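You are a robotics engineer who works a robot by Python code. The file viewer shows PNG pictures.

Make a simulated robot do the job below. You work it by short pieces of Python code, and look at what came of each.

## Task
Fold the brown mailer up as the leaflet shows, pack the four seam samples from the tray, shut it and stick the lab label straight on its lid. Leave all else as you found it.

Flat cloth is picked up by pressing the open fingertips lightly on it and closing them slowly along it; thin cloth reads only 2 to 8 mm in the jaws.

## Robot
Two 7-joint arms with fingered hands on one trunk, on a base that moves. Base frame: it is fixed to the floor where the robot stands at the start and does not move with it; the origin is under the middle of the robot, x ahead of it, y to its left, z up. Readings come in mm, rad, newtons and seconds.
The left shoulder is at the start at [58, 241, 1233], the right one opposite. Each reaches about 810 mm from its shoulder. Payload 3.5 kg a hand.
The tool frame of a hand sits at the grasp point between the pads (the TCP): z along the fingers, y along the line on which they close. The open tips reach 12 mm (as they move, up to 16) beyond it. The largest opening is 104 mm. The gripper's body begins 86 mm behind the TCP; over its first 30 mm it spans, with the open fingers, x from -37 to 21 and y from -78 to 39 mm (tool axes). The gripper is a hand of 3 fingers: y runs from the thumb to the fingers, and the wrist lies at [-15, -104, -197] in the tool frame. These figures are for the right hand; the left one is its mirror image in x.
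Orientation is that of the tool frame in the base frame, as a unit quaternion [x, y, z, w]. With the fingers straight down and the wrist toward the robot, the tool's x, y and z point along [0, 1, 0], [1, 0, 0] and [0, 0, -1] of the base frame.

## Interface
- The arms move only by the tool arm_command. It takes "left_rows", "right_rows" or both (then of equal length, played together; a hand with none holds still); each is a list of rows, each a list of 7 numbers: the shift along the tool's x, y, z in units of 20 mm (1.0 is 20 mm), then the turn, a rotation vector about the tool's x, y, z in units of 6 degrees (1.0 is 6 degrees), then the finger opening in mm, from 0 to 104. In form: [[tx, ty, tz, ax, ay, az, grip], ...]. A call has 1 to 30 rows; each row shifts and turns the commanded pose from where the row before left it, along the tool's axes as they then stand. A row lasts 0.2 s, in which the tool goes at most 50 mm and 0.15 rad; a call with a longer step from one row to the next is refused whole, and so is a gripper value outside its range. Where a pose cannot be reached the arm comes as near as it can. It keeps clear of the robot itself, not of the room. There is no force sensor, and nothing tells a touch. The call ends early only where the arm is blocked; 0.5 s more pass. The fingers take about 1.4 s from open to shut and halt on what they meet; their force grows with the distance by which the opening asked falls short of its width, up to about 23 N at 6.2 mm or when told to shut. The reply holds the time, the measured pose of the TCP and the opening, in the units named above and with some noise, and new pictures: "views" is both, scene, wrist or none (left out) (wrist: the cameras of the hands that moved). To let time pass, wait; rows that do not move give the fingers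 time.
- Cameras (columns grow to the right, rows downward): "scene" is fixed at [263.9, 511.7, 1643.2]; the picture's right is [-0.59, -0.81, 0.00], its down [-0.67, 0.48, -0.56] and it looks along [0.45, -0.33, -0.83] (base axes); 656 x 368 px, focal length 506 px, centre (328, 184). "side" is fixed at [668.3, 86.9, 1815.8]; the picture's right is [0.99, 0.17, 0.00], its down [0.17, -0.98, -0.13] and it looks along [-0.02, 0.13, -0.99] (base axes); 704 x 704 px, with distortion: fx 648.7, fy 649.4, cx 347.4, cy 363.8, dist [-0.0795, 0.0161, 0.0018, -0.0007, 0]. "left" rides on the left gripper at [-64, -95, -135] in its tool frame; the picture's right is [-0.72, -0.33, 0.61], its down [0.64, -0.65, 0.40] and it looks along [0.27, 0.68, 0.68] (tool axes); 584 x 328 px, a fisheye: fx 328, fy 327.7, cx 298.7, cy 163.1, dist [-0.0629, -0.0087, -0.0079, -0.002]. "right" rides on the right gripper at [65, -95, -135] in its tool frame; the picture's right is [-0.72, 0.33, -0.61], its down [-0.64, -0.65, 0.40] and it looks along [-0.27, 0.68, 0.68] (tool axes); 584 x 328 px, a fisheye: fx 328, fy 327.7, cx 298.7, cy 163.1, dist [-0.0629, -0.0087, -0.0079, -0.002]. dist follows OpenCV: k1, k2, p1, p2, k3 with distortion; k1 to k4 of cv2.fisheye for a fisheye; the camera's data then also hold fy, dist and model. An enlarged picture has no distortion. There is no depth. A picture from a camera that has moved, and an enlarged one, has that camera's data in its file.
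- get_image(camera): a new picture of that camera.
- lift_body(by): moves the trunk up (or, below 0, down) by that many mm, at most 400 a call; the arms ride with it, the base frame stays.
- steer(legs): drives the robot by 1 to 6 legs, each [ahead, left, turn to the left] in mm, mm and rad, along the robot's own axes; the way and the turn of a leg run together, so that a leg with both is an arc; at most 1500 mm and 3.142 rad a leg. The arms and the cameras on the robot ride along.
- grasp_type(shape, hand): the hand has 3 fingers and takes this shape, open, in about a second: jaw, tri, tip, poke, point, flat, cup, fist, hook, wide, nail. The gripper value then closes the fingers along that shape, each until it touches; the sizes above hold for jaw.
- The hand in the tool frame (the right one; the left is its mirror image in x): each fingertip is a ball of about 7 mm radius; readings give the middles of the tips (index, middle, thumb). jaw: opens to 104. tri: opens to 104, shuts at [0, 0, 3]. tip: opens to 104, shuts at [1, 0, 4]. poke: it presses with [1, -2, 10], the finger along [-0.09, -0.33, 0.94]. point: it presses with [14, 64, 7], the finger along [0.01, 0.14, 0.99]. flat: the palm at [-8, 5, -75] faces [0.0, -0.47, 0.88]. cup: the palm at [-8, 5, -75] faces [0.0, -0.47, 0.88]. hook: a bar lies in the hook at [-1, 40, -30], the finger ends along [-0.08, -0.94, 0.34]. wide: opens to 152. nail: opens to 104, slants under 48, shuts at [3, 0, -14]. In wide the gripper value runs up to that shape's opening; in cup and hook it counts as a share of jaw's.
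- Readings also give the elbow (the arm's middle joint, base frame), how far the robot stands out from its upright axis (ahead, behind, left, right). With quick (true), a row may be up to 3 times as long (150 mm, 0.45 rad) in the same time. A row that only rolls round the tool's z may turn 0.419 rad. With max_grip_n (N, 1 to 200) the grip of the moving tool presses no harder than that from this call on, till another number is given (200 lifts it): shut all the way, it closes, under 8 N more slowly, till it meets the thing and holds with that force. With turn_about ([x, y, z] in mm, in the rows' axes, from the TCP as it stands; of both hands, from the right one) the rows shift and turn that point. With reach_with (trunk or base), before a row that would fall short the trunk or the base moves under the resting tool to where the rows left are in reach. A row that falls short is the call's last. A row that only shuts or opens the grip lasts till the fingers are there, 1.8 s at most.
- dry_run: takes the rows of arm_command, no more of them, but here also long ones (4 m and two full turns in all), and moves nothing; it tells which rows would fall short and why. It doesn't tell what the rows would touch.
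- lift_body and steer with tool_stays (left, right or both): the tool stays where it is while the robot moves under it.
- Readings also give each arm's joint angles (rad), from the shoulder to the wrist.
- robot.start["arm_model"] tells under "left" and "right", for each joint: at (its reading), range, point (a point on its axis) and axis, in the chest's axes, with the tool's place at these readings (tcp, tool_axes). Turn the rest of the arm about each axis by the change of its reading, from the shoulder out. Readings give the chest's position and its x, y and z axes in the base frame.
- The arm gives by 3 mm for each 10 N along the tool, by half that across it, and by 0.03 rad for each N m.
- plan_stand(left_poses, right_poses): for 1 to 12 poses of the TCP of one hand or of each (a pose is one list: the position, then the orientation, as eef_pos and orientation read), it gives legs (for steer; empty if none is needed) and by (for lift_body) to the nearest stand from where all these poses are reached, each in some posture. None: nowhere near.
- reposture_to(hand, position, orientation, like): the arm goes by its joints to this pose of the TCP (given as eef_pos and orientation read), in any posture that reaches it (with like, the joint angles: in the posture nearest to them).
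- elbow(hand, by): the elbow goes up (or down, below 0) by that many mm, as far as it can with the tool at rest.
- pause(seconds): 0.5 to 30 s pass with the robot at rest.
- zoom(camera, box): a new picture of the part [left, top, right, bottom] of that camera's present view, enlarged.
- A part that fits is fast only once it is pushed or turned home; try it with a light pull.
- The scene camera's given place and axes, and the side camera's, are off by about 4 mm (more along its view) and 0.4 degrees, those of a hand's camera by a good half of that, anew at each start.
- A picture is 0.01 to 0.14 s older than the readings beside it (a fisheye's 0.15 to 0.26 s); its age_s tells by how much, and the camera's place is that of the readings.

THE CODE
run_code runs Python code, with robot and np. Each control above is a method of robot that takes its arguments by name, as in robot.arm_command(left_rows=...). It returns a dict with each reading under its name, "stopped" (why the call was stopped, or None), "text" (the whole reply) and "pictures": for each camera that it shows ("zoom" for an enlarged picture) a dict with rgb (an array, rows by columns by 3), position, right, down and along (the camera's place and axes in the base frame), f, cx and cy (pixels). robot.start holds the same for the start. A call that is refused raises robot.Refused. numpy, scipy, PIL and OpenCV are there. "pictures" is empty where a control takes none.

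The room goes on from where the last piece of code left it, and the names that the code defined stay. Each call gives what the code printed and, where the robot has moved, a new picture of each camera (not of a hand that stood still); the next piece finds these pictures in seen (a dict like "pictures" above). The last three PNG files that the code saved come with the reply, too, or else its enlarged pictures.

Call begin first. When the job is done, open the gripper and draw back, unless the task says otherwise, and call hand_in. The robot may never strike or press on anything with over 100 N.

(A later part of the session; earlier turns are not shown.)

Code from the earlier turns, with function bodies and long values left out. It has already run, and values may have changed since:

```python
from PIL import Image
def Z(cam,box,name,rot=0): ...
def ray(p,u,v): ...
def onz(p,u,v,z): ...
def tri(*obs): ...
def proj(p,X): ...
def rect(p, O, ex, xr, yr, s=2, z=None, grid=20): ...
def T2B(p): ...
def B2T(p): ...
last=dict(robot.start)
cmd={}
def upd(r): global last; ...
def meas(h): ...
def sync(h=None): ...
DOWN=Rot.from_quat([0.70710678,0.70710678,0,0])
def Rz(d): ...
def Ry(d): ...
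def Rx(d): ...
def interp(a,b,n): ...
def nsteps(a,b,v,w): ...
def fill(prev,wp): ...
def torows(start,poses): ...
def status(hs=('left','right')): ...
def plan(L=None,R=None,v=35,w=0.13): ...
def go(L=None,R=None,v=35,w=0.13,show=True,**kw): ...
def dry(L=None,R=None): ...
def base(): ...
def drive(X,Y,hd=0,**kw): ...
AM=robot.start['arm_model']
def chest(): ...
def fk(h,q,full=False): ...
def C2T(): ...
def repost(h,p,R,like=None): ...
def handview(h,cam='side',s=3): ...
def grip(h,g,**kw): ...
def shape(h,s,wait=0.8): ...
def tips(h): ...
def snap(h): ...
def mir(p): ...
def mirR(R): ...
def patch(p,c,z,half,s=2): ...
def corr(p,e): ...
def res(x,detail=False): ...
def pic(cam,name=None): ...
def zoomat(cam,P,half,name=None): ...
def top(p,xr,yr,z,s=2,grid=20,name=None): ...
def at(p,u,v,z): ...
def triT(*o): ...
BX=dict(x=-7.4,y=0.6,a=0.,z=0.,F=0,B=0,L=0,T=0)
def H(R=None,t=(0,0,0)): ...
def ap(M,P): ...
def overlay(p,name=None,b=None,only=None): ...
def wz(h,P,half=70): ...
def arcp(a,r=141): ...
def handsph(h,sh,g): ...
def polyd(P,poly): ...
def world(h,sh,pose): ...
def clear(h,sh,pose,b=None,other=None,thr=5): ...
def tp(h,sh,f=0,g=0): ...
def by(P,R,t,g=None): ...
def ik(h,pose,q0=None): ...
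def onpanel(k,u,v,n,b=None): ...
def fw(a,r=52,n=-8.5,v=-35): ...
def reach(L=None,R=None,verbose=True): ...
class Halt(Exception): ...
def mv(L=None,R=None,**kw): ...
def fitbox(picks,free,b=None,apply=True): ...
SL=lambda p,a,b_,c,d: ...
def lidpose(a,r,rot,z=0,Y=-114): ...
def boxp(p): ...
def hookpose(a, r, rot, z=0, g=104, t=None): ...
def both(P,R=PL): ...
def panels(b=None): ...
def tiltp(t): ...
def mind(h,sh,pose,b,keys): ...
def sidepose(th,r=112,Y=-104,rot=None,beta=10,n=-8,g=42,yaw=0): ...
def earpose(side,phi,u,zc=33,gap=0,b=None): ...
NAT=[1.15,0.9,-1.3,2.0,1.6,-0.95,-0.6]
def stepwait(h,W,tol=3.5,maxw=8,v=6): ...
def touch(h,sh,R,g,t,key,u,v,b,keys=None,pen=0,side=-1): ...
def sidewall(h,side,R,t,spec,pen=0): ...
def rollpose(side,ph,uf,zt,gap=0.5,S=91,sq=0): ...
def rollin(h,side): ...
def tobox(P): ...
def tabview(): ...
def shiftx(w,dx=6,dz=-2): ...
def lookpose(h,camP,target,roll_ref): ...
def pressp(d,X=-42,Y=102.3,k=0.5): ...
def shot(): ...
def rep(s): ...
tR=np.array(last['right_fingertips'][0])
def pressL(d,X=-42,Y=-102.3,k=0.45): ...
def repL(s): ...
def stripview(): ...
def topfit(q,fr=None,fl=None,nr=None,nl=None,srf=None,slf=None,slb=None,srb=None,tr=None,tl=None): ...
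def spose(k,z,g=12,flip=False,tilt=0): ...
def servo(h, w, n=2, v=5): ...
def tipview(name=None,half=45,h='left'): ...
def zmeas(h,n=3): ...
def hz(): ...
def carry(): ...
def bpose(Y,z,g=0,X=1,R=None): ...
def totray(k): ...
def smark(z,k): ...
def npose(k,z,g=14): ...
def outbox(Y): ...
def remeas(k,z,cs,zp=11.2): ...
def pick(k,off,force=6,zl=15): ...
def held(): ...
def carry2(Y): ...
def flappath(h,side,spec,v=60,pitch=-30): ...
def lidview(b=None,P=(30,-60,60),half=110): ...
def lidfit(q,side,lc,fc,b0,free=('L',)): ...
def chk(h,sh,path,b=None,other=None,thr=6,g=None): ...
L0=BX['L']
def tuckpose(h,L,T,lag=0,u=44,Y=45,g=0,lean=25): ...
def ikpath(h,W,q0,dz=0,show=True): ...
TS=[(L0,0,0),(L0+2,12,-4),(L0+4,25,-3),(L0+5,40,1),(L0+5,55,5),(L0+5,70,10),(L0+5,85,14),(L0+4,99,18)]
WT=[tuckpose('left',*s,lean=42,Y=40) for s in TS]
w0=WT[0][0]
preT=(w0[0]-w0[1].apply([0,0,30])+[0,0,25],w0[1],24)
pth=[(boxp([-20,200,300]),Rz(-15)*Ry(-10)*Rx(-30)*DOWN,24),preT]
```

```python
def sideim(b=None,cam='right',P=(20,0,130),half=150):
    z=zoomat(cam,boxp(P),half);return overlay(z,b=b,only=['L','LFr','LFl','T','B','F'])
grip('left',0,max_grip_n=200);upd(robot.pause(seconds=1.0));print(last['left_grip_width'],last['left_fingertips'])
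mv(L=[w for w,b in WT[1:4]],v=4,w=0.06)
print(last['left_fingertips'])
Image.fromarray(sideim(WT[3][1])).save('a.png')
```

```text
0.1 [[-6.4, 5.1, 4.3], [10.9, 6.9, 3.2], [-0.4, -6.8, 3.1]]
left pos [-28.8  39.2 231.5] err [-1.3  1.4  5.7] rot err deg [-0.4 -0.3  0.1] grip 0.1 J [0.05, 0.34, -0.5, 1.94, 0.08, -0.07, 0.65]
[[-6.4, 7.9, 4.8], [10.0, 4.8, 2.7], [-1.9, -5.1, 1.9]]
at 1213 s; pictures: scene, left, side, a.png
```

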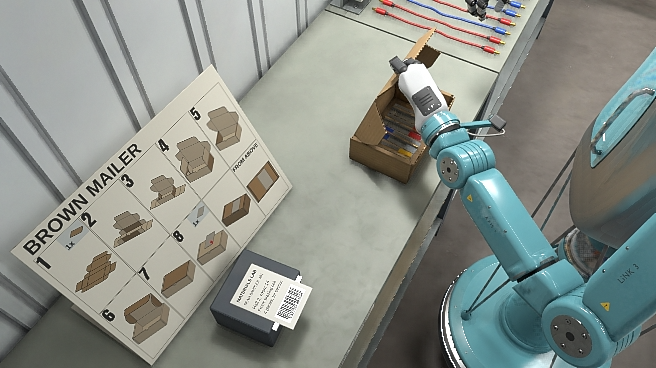

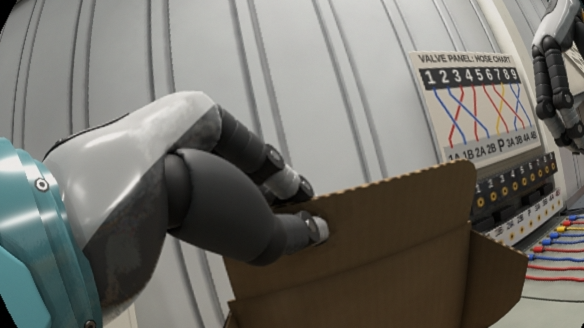

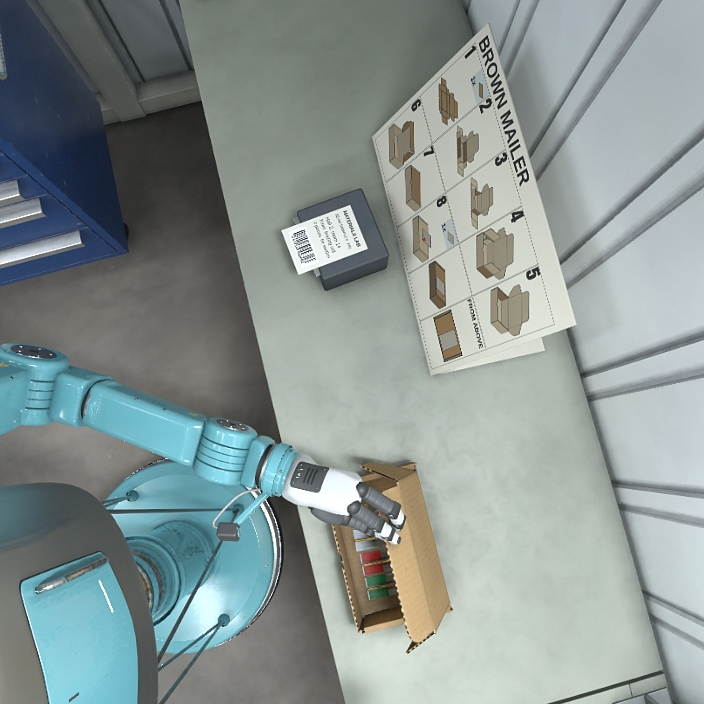

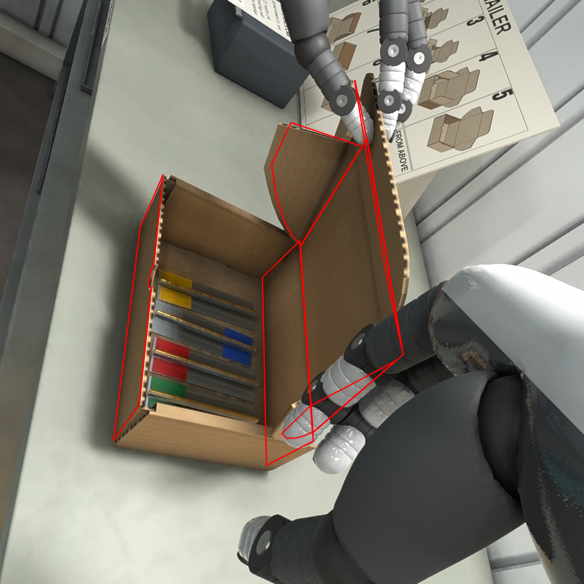

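```python
q=zoomat('side',boxp([10,0,100]),125,'a.png');overlay(q,'b.png',b=dict(BX,L=19,T=20),only=['L','LFr','LFl','T','B','F'])
Image.fromarray(sideim(dict(BX,L=19,T=20))).save('c.png')
```

```text
at 1213 s; pictures: a.png, b.png, c.png
```

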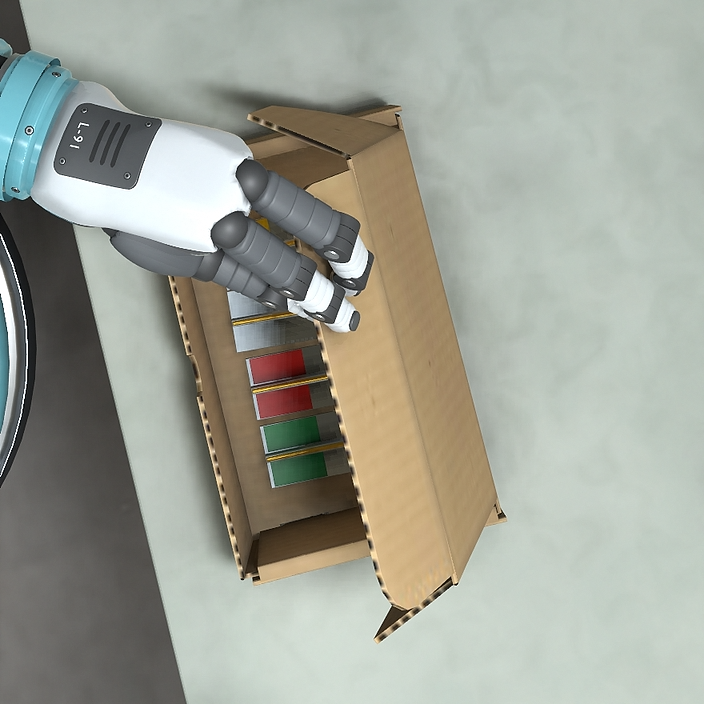

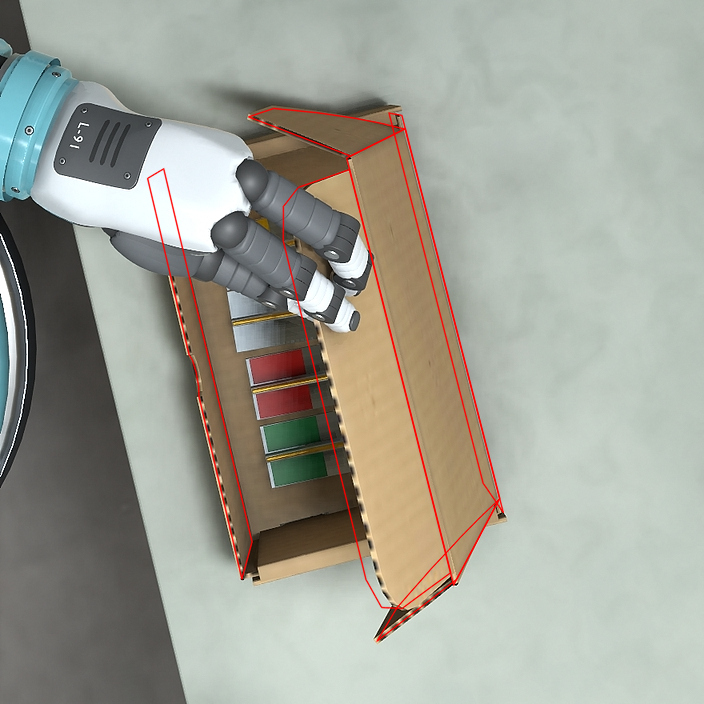

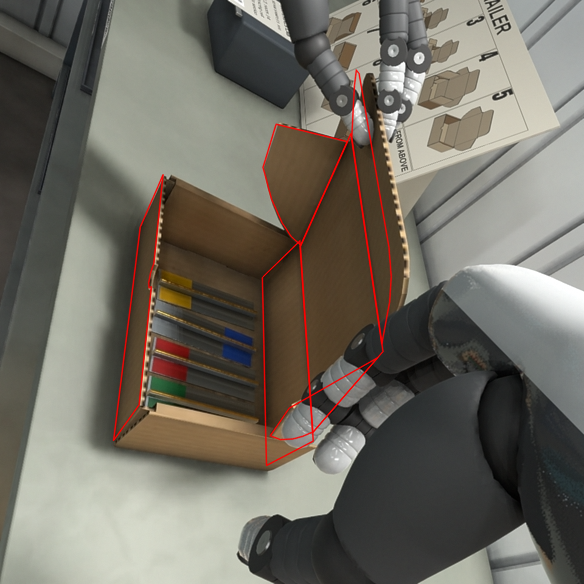

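```python
mv(L=[WT[4][0]],v=2.5,w=0.05);print(last['left_fingertips'])
ims=[sideim(WT[4][1])]
q=zoomat('side',boxp([10,0,100]),125,'a.png');overlay(q,'a.png',b=WT[4][1],only=['L','LFr','LFl','T','B','F'])
Image.fromarray(np.hstack(ims)).save('b.png')
```

```text
left pos [-36.2  38.2 223.3] err [-2.6  0.4  8.1] rot err deg [-0.6 -0.6 -0.2] grip 0.1 J [0.01, 0.3, -0.49, 1.8, 0.01, 0.25, 0.57]
[[-6.8, 7.6, 3.9], [10.7, 6.0, 3.2], [-0.9, -5.0, 2.1]]
at 1215 s; pictures: scene, left, side, a.png, b.png
```

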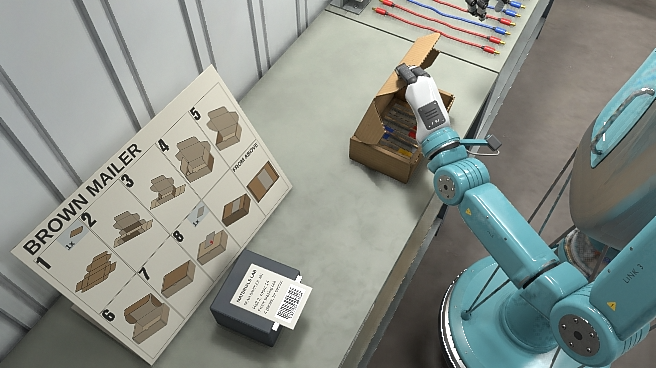

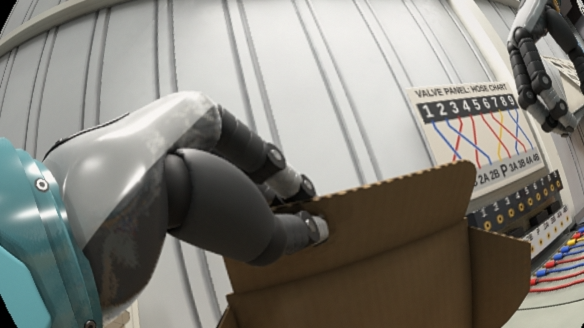

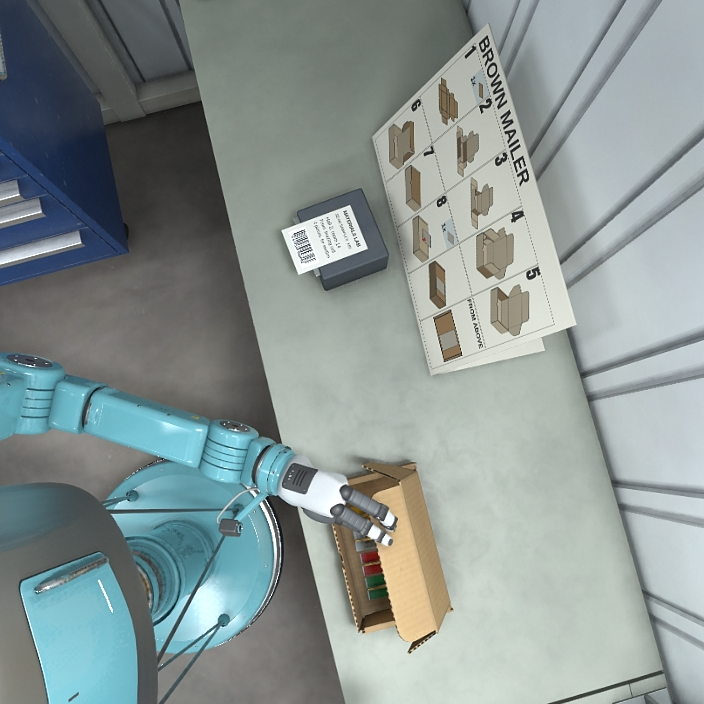

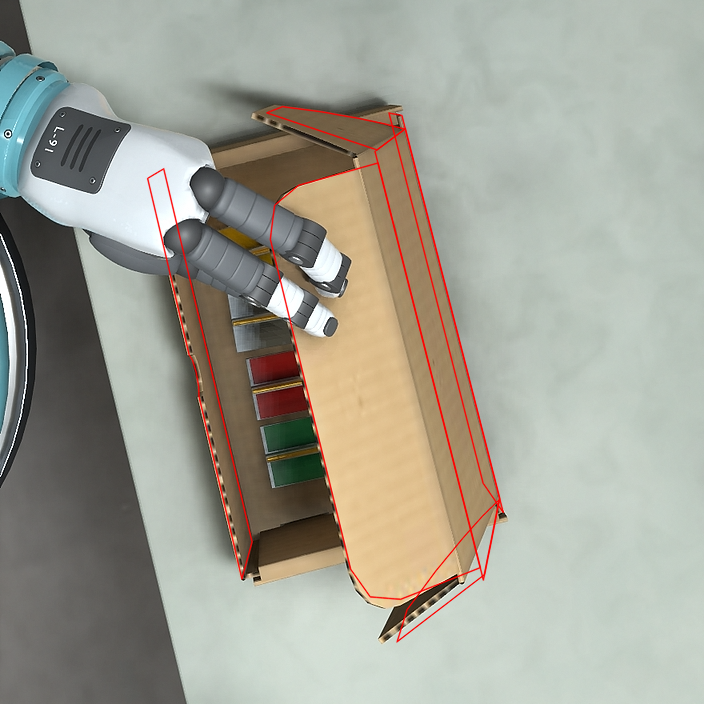

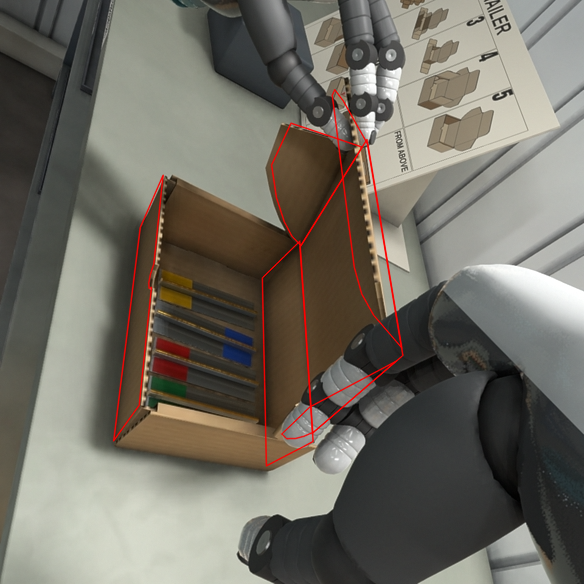

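```python
ims=[]
for i in (5,6):
    mv(L=[WT[i][0]],v=2.5,w=0.05);ims.append(sideim(WT[i][1]))
print(last['left_fingertips'])
q=zoomat('side',boxp([10,0,100]),125);overlay(q,'a.png',b=WT[6][1],only=['L','LFr','LFl','T','B','F'])
Image.fromarray(np.hstack(ims)).save('b.png')
```

```text
left pos [-38.9  38.5 207.4] err [-2.   0.7  4. ] rot err deg [-0.6 -0.5 -0.3] grip 0.1 J [0.03, 0.26, -0.49, 1.62, -0.04, 0.55, 0.49]
left pos [-39.5  38.2 194.2] err [-2.4  0.3  3.1] rot err deg [-0.4 -0.3 -0.3] grip 0.1 J [0.09, 0.2, -0.49, 1.38, -0.08, 0.86, 0.41]
[[-7.0, 4.8, 3.5], [10.9, 7.5, 4.0], [0.1, -5.1, 2.7]]
at 1218 s; pictures: scene, left, side, a.png, b.png
```

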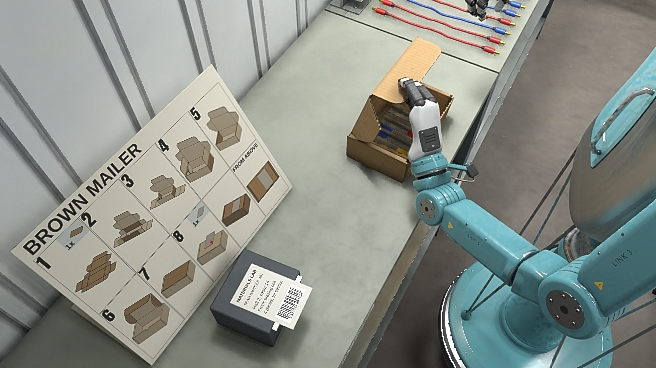

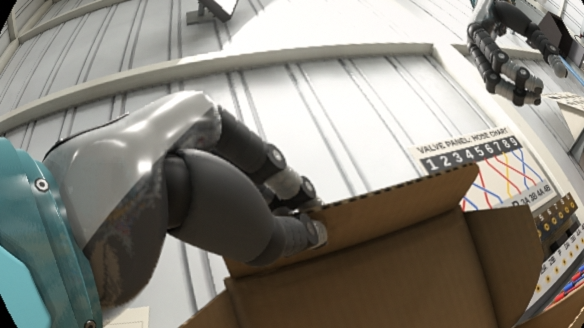

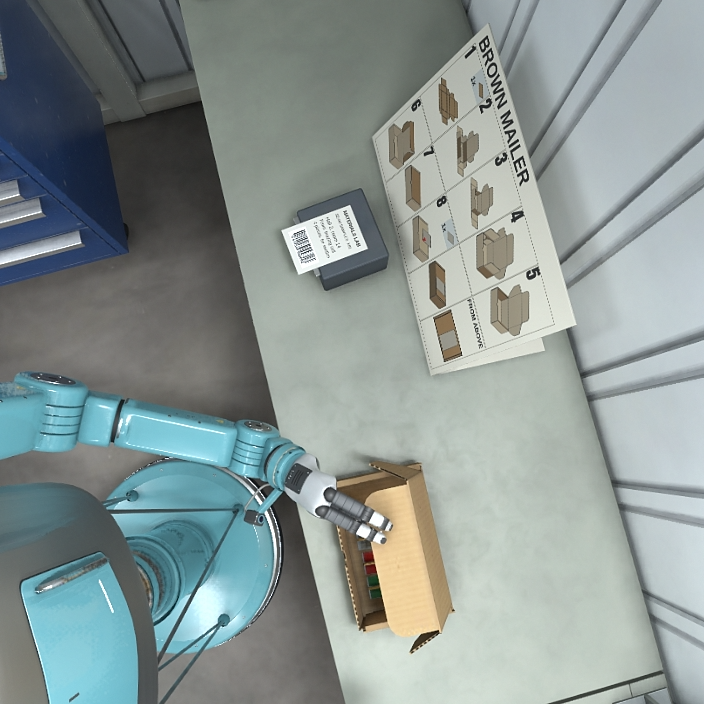

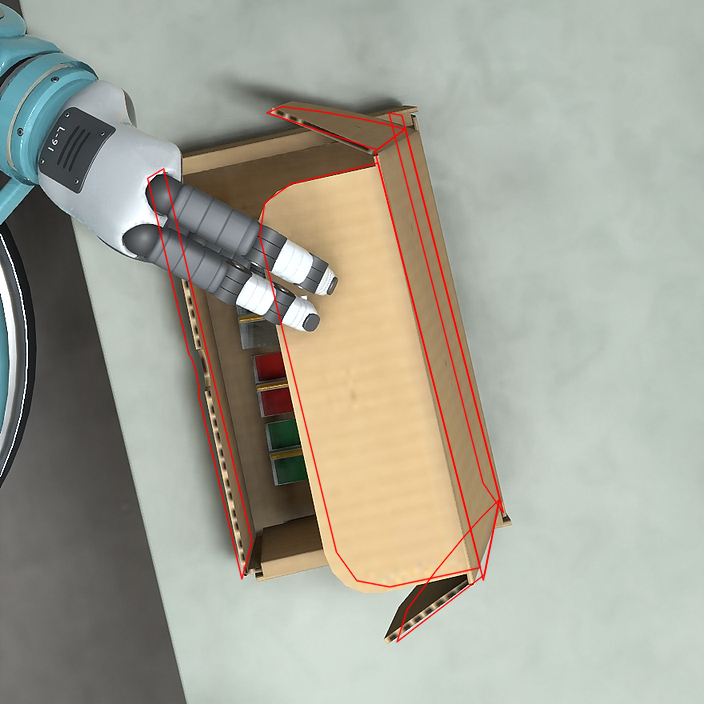

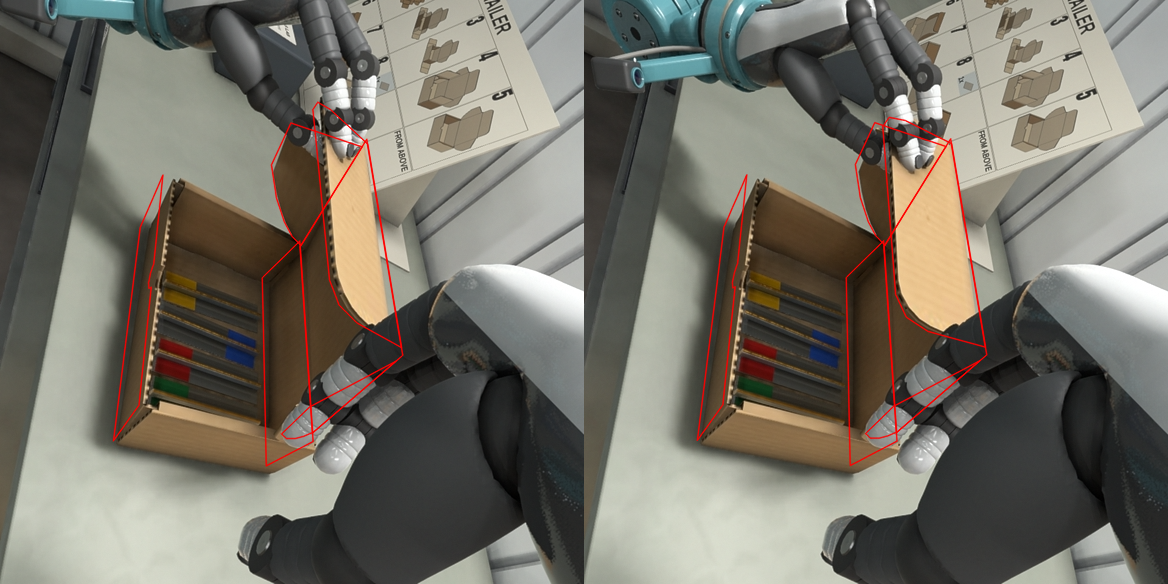

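```python
pk=topfit(q,(246,575),None,(208,390),(198,349),(257,579),None,(416,105),(512,523))+[(q,'LFl',(58.5,-102,0),(268,111)),(q,'LFr',(58.5,102,0),(387,640)),(q,'L',(130.5,-98.2,0),(473,583)),(q,'L',(130.5,98.2,0),(376,154)),(q,'T',(62,-73,0),(327,560))]
BX.update(L=16,T=78)
fitbox(pk,['x','y','a','F','L','LFl','LFr'])
p,R=meas('left')[:2];print(ap(np.linalg.inv(panels()['T'][0]),p+R.apply([1,0,5])))
WT2=[tuckpose('left',*s,lean=42,Y=40) for s in [(15,90,17),(13,101,22)]]
for (w,b) in WT2: print(w[0],clear('left','jaw',(w[0],w[1],2),b,thr=20))
mv(L=[w for w,b in WT2],v=2.5,w=0.05);ims=[sideim(WT2[-1][1])]
WT3=[tuckpose('left',*s,lean=42,Y=40) for s in [(12,85,14),(11,70,6)]]
mv(L=[w for w,b in WT3],v=3,w=0.05);ims.append(sideim(WT3[-1][1]))
grip('left',30);upd(robot.pause(seconds=0.8));ims.append(sideim(WT3[-1][1]))
Image.fromarray(np.hstack(ims)).save('b.png')
```

```text
{'x': -24.0, 'y': -5.3, 'a': -1.8, 'F': 84.9, 'L': 16.2, 'LFl': 61.4, 'LFr': 61.5} res [ 0. -1. -1.  1.  1.  0. -1.  1. -0.  3. -0. -1.  4.  1.  1. -1. -0.  1. -2. -1. -1. -5.]
[44.4 40.4 -2.2]
[-35.   37.7 184.3] T-M3 -3.7
[-28.3  37.5 178.5] T-M3 -4.3
left pos [-30.8  36.9 183.5] err [-2.4 -0.5  5. ] rot err deg [-0.3 -0.5 -0.4] grip 0.1 J [0.22, 0.15, -0.5, 1.09, -0.11, 1.14, 0.36]
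left pos [-25.9  37.7 205.4] err [ 0.8  0.3 -0.1] rot err deg [ 0.1  0.  -0.4] grip 0.1 J [0.09, 0.26, -0.5, 1.54, -0.05, 0.6, 0.51]
at 1225 s; pictures: scene, left, side, b.png
```

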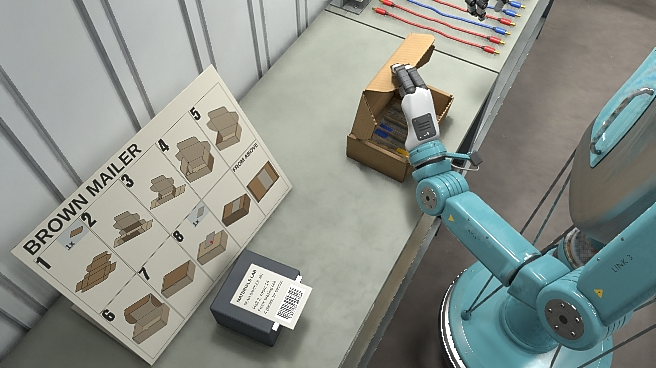

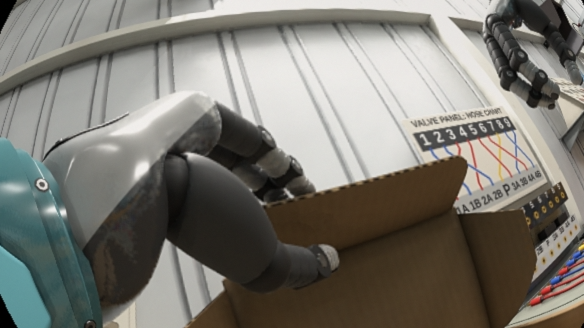

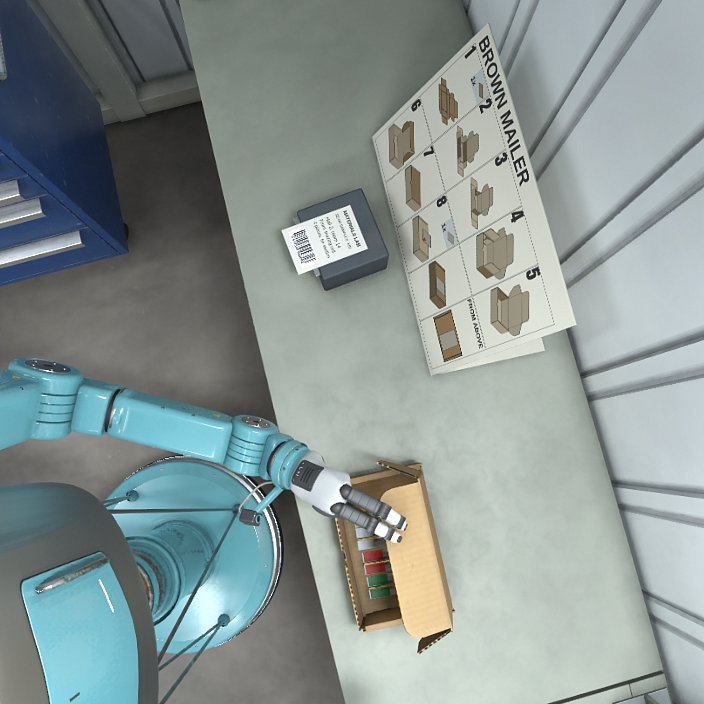

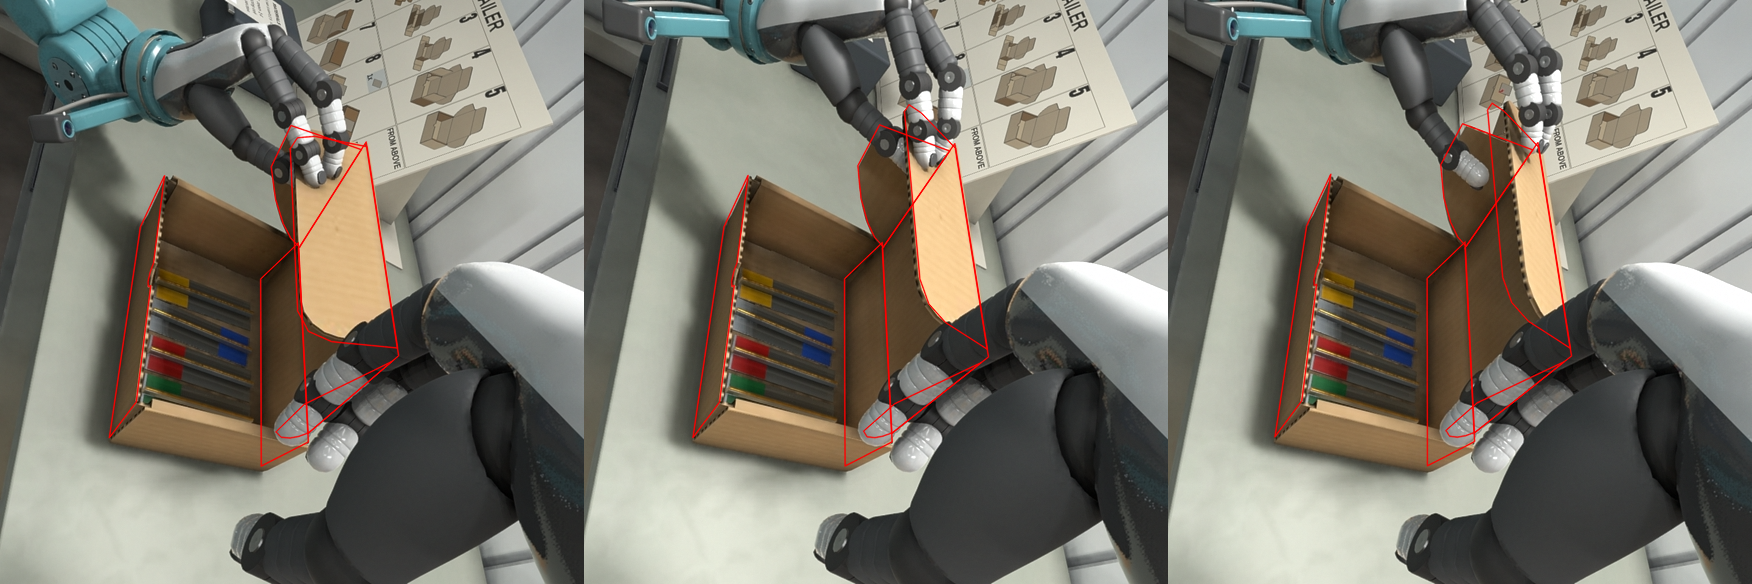

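```python
c=cmd['left'];d=panels(dict(BX,L=10,T=58))['T'][0][:3,0]
mv(L=[(c[0]+[0,0,5]+d*45,None,None),(boxp([-70,200,260]),Rz(-55)*Ry(-30)*DOWN,None)],v=14)
BX.update(L=10,T=58)
q=zoomat('side',boxp([10,0,100]),125,'a.png');overlay(q,'b.png',only=['L','LFr','LFl','T','B','F'])
zr=zoomat('right',boxp([20,0,130]),150);overlay(zr,'c.png',only=['L','LFr','LFl','T','B','F'])
```

```text
left pos [-86.9 197.2 260.7] err [0.8 0.4 0.7] rot err deg [-0.1  0.1 -0.3] grip 31.6 J [1.72, 1.38, -2.13, 2.18, -0.33, 0.1, 1.59]
at 1229 s; pictures: scene, left, side, a.png, b.png, c.png
```

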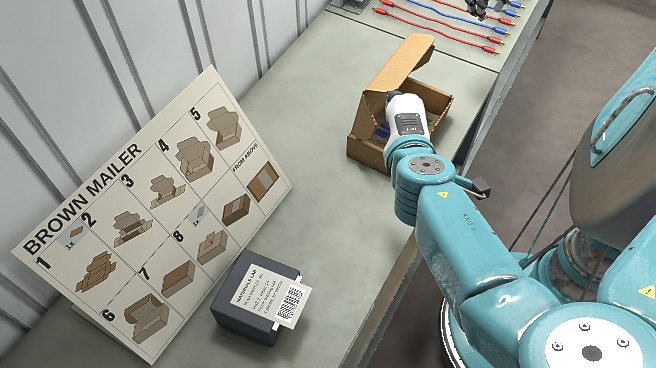

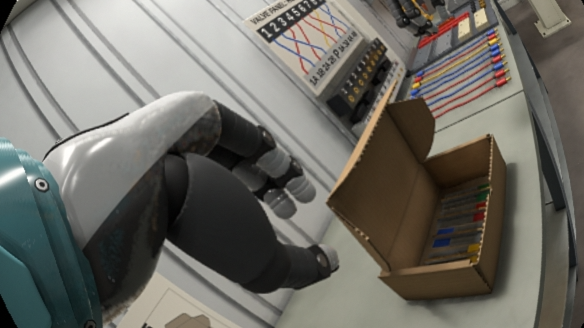

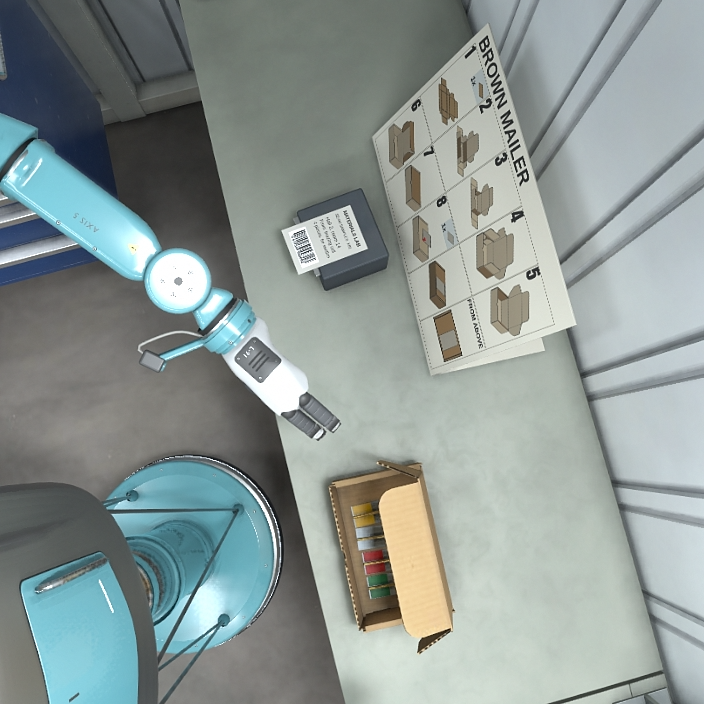

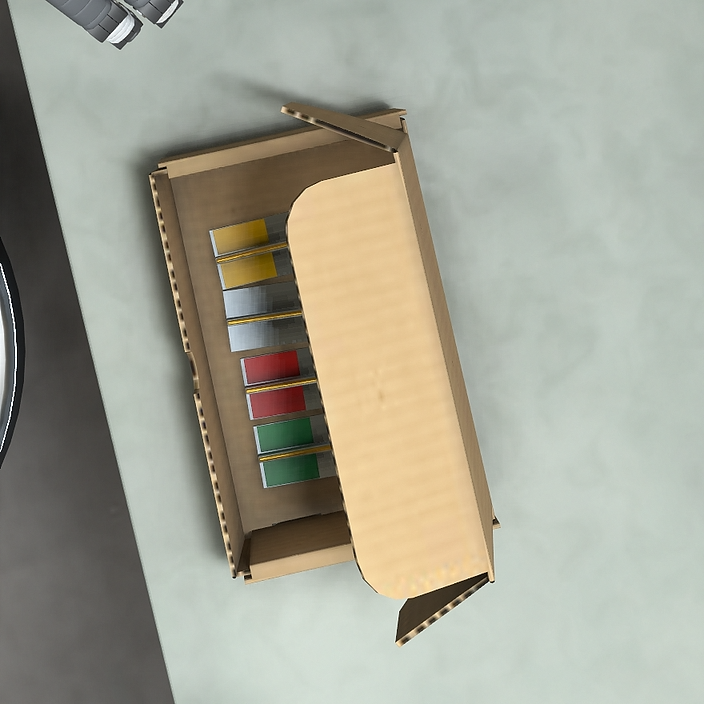

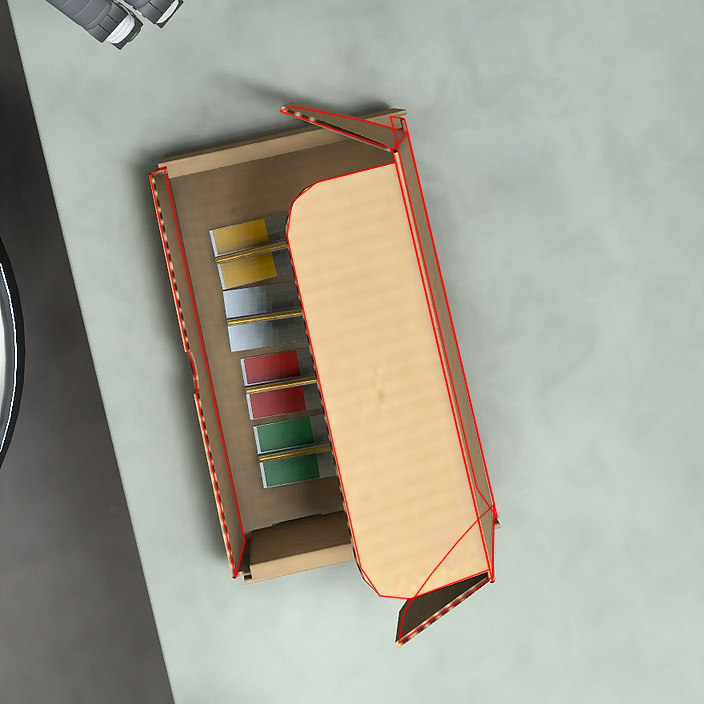

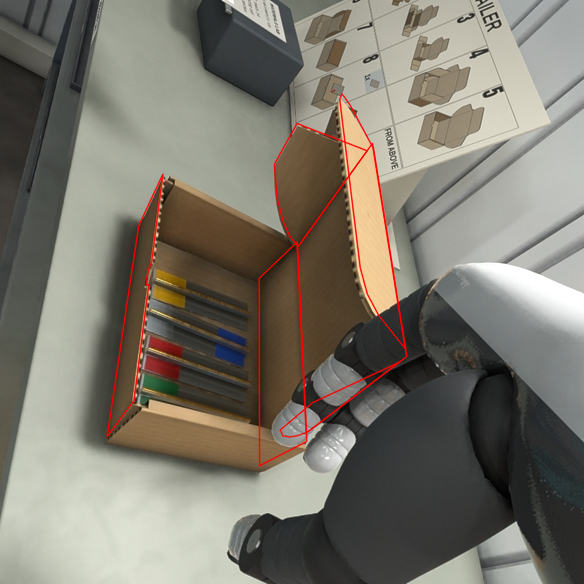

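```python
def sqpose(h,ph,L,u=36,v=91,bias=0,yaw=72,pitch=-35,dY=0):
    side=h[0];sg=1 if side=='l' else -1;t=tR*[-sg,1,1]
    b=dict(BX,LFl=ph,LFr=ph,L=L)
    R=Rz(BX['a']-sg*yaw)*Ry(pitch)*DOWN
    k=1-bias/np.hypot(u,v)
    w=touch(h,'point',R,104,t,'LF'+side,u*k,-sg*v*k,b)[0]
    return (w[0]+Rz(BX['a']).apply([0,dY,0]),w[1],w[2]),b
SQ=[(45,10,0),(62,10,0),(75,10,0),(86,10,1),(96,10,2),(96,18,3),(96,26,3),(96,34,3),(96,42,3),(96,50,3),(96,57,3)]
WS={h:[sqpose(h,p,L,bias=bi) for p,L,bi in SQ] for h in ('left','right')}
for h in WS:
    for (w,b),s in zip(WS[h],SQ): print(h,s,tobox(w[0]+w[1].apply(tR*[-1 if h=='left' else 1,1,1])),clear(h,'point',w,b,thr=8))
    for dz in (0,-100): print(dz,ikpath(h,[w for w,b in WS[h]],[0.6,0.75,-0.5,1.6,1.9,-1.1,-1.2],dz,False))
```

```text
left (45, 10, 0) [ 33.2 129.7 155.4] LFl-I3 0.0
left (62, 10, 0) [ 25.1 123.  154. ] LFl-I3 0.1
left (75, 10, 0) [ 20.3 116.4 153.2] LFl-I3 0.1
left (86, 10, 1) [ 18.  109.9 151.9] LFl-I3 0.1
left (96, 10, 2) [ 17.  103.7 150.8] LFl-I3 0.1
left (96, 18, 3) [  6.7 103.9 142.2] LFl-I3 0.1
left (96, 26, 3) [ -2.9 103.9 133. ] LFl-I3 0.1
left (96, 34, 3) [-11.2 104.  122.7] LFl-I3 0.1
left (96, 42, 3) [-17.9 104.1 111.2] LFl-I3 0.1
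left (96, 50, 3) [-23.  104.1  98.9] LFl-I3 0.1
left (96, 57, 3) [-26.  104.2  87.7] LFl-I3 0.1
0 (0.87, np.float64(0.0), 0.06)
-100 (0.91, np.float64(0.0), 0.05)
right (45, 10, 0) [  33.2 -129.7  155.4] LFr-I3 0.0
right (62, 10, 0) [  25.1 -123.   154. ] LFr-I3 0.1
right (75, 10, 0) [  20.3 -116.4  153.2] LFr-I3 0.1
right (86, 10, 1) [  18.  -109.9  151.9] LFr-I3 0.1
right (96, 10, 2) [  17.  -103.7  150.8] LFr-I3 0.1
right (96, 18, 3) [   6.7 -103.9  142.2] LFr-I3 0.1
right (96, 26, 3) [  -2.9 -103.9  133. ] LFr-I3 0.1
right (96, 34, 3) [ -11.2 -104.   122.7] LFr-I3 0.1
right (96, 42, 3) [ -17.9 -104.1  111.2] LFr-I3 0.1
right (96, 50, 3) [ -23.  -104.1   98.9] LFr-I3 0.1
right (96, 57, 3) [ -26.  -104.2   87.7] LFr-I3 0.1
0 (0.89, np.float64(0.0), 0.05)
-100 (0.85, np.float64(0.0), 0.05)
at 1229 s; pictures: none, as the robot has not moved
```

```python
shape('left','point',0);shape('right','point',1.2)
pre={h:(WS[h][0][0][0]+[-10,(60 if h=='left' else -60),40],WS[h][0][0][1],104) for h in WS}
repost('left',pre['left'][0],pre['left'][1],[0.6,0.75,-0.3,1.5,1.9,-1.3,-1.2])
print(reach(None,[pre['right']]))
mv(R=[pre['right']],v=20)
mv(L=[WS['left'][0][0]],R=[WS['right'][0][0]],v=10)
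offS={h:servo(h,WS[h][0][0]) for h in WS};print(offS)
print(reach([w for w,b in WS['left']],[w for w,b in WS['right']]))
q,im=lidview(P=(10,0,100),half=125);Image.fromarray(im).save('a.png')
```

```text
left pos [  0.5 235.  164.1] err [-0.6 -0.5 -0.1] rot err deg [ 0.1  0.1 -0.3] grip 96.2 J [0.5, 0.48, -0.04, 1.19, 1.7, -1.45, -1.46]
True
right pos [ -10.8 -248.1  165.3] err [-0.5 -0.1  1.1] rot err deg [ 0.2 -0.  -0.2] grip 0.0 J [0.48, 0.71, -0.33, 1.26, 2.02, -1.2, -1.49]
left pos [ 10.3 176.4 124.8] err [-0.8  0.9  0.6] rot err deg [ 0.1  0.1 -0.3] grip 96.2 J [0.52, 0.36, -0.12, 1.12, 1.63, -1.35, -1.52]
right pos [   0.1 -188.4  125.6] err [ 0.4 -0.4  1.4] rot err deg [-0.   0.1 -0.1] grip 0.0 J [0.49, 0.57, -0.39, 1.22, 1.93, -1.1, -1.51]
{'left': array([-0.1, -0.2,  0.7]), 'right': array([-0.8, -1.4, -2.3])}
True
at 1247 s; pictures: scene, right, left, side, a.png
```

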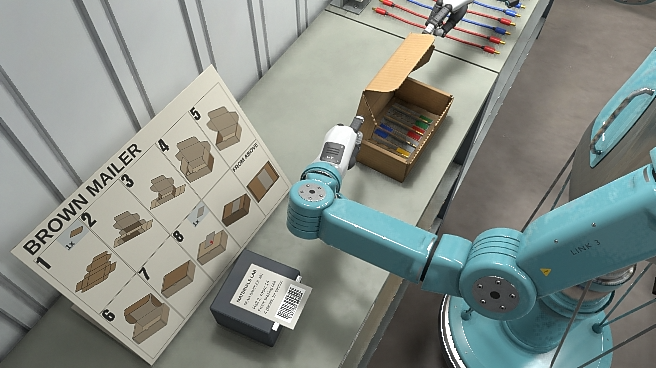

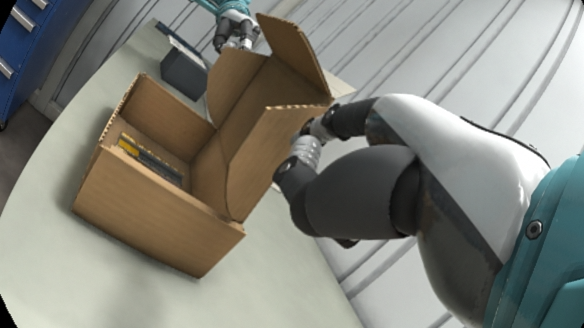

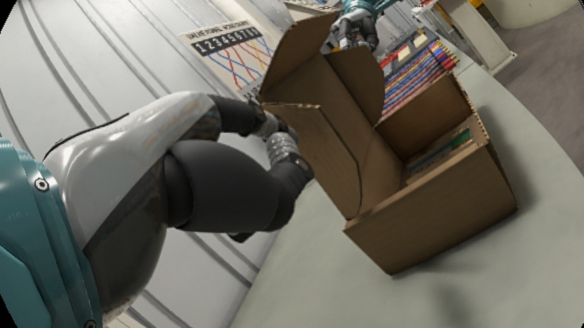

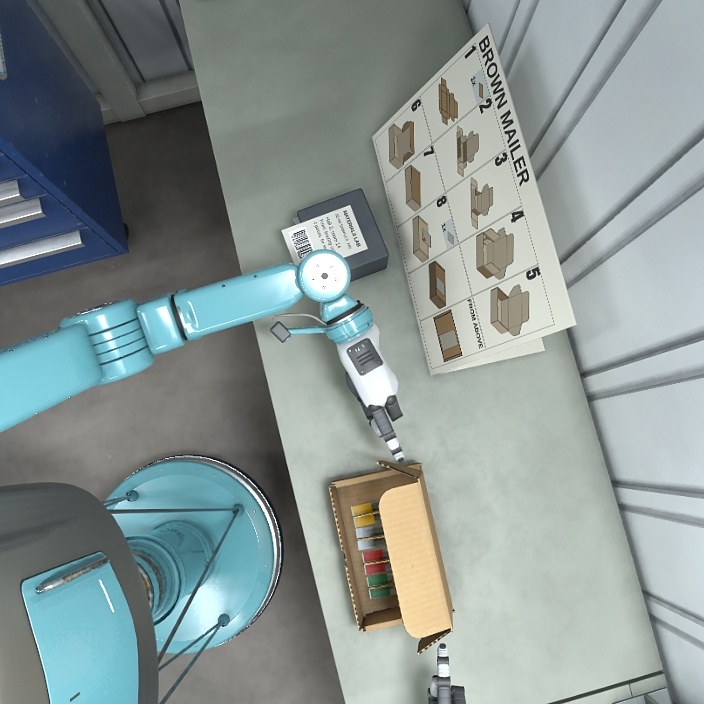

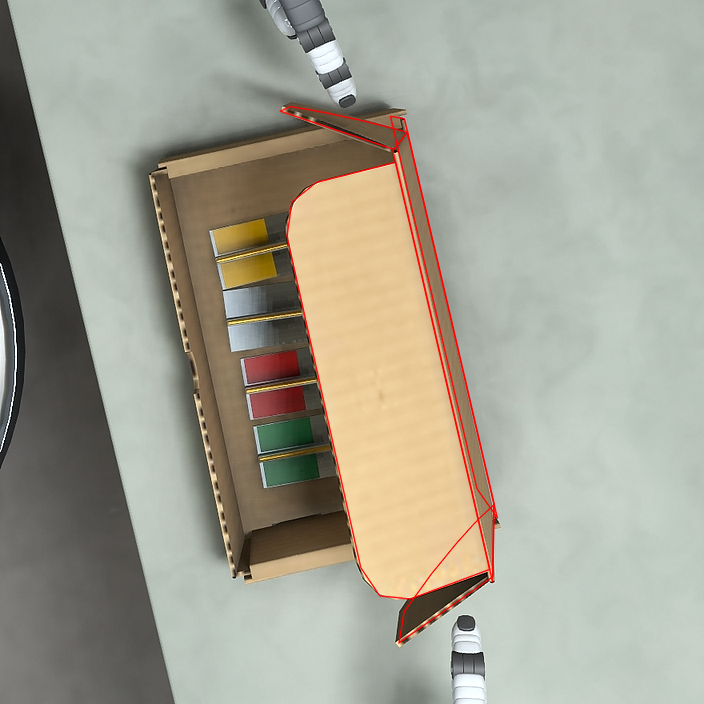

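```python
def both(i0,i1,v=3):
    mv(L=[(w[0]+offS['left'],w[1],w[2]) for w,b in WS['left'][i0:i1]],R=[(w[0]+offS['right'],w[1],w[2]) for w,b in WS['right'][i0:i1]],v=v)
def wristviews(b,name,half=110):
    ims=[overlay(zoomat(h,boxp([10,(98 if h=='left' else -98),95]),half),b=b,only=['L','LFr','LFl','T']) for h in ('left','right')]
    Image.fromarray(np.hstack(ims)).save(name)
both(1,5)
b=WS['left'][4][1];q,im=lidview(b,P=(10,0,100),half=125);Image.fromarray(im).save('a.png');wristviews(b,'b.png')
```

```text
left pos [ -5.  149.9 119.9] err [ 0.9  0.  -0.4] rot err deg [ 0.   0.4 -0.2] grip 96.2 J [0.44, 0.34, -0.13, 1.24, 1.6, -1.3, -1.46]
right pos [ -16.  -164.   119.7] err [ 0.5 -1.1  2.4] rot err deg [ 0.2  0.1 -0.4] grip 0.0 J [0.43, 0.57, -0.43, 1.32, 1.92, -1.02, -1.48]
at 1249 s; pictures: scene, right, left, side, a.png, b.png
```

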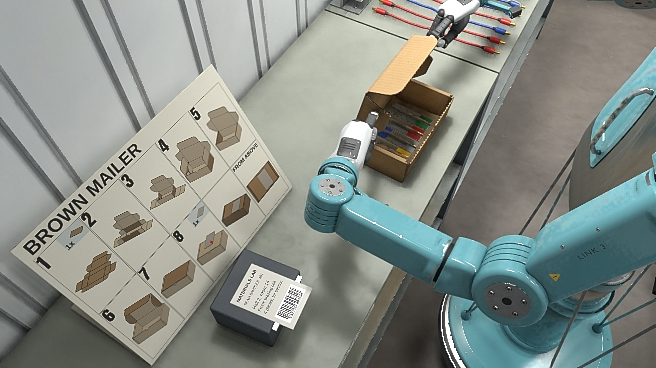

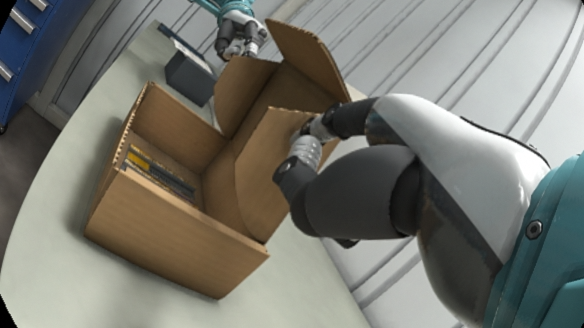

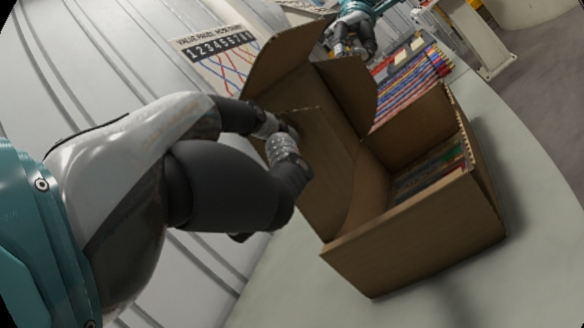

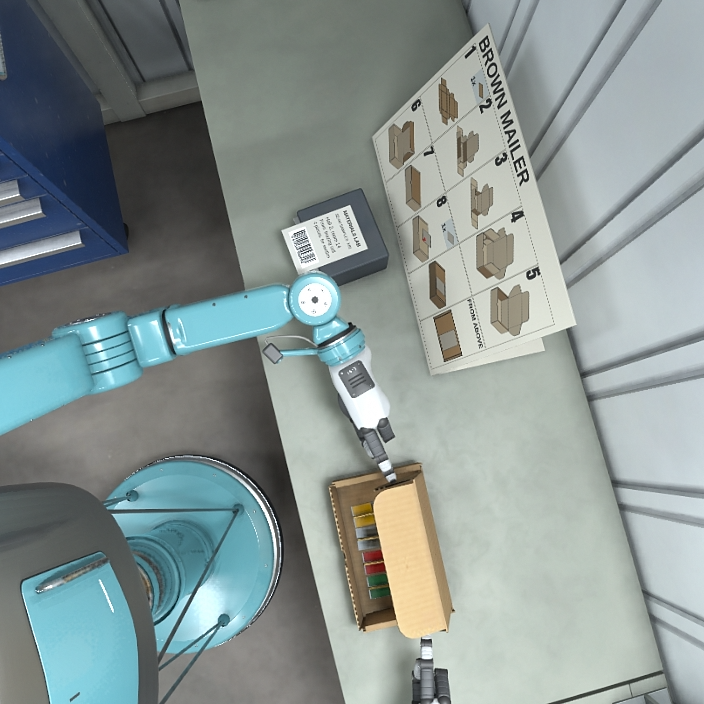

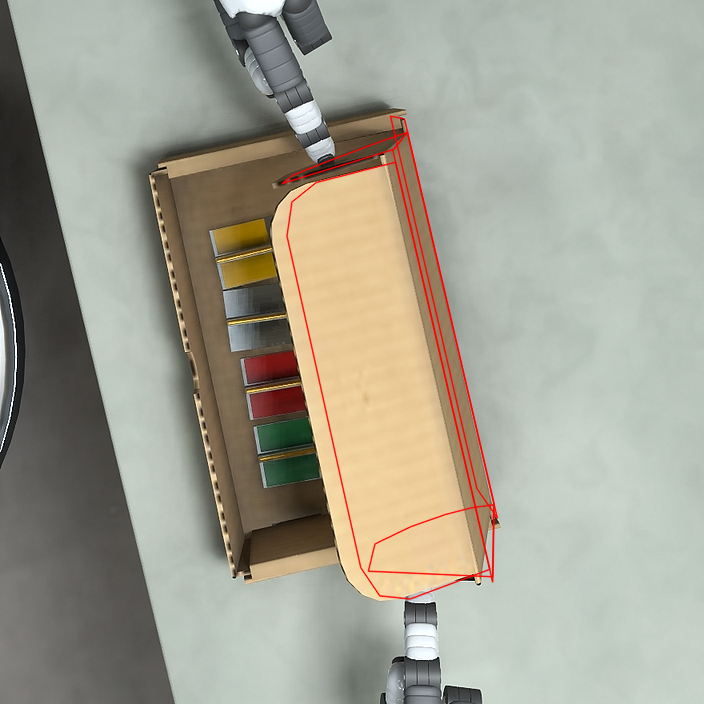

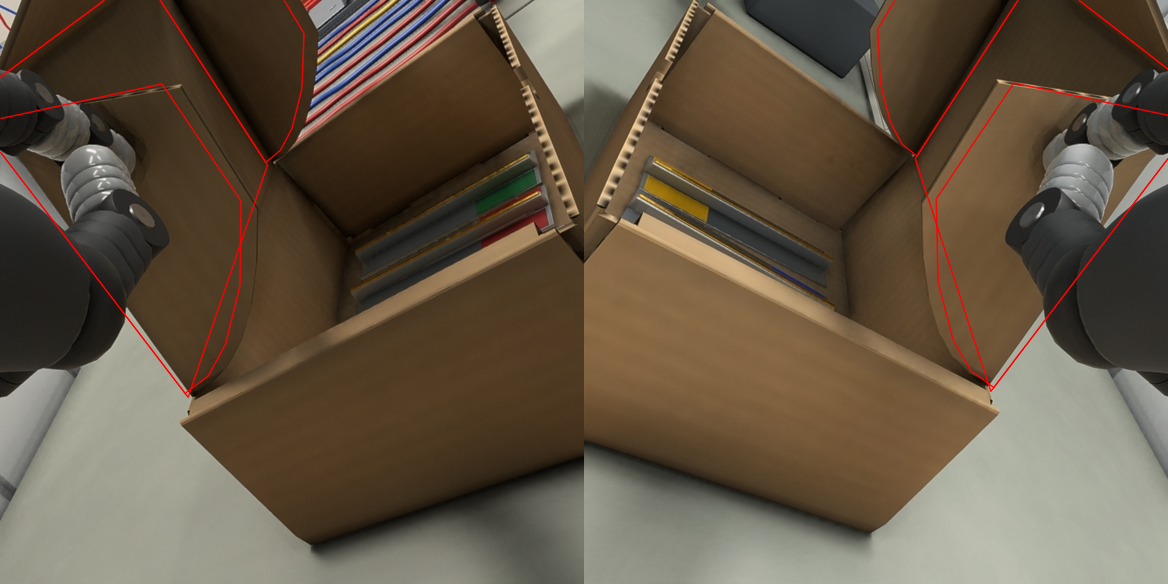

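```python
both(5,8)
b=WS['left'][7][1];q,im=lidview(b,P=(0,0,100),half=125);Image.fromarray(im).save('a.png');wristviews(b,'b.png')
```

```text
left pos [-35.1 149.8  93.2] err [-1.  -1.2  1. ] rot err deg [ 0.2  0.3 -0.2] grip 0.0 J [0.34, 0.34, -0.11, 1.28, 1.61, -1.28, -1.52]
right pos [ -45.6 -161.4   90.6] err [-1.   0.8  1.4] rot err deg [ 0.1  0.1 -0.3] grip 96.0 J [0.33, 0.57, -0.4, 1.35, 1.92, -1.0, -1.55]
at 1253 s; pictures: scene, right, left, side, a.png, b.png
```

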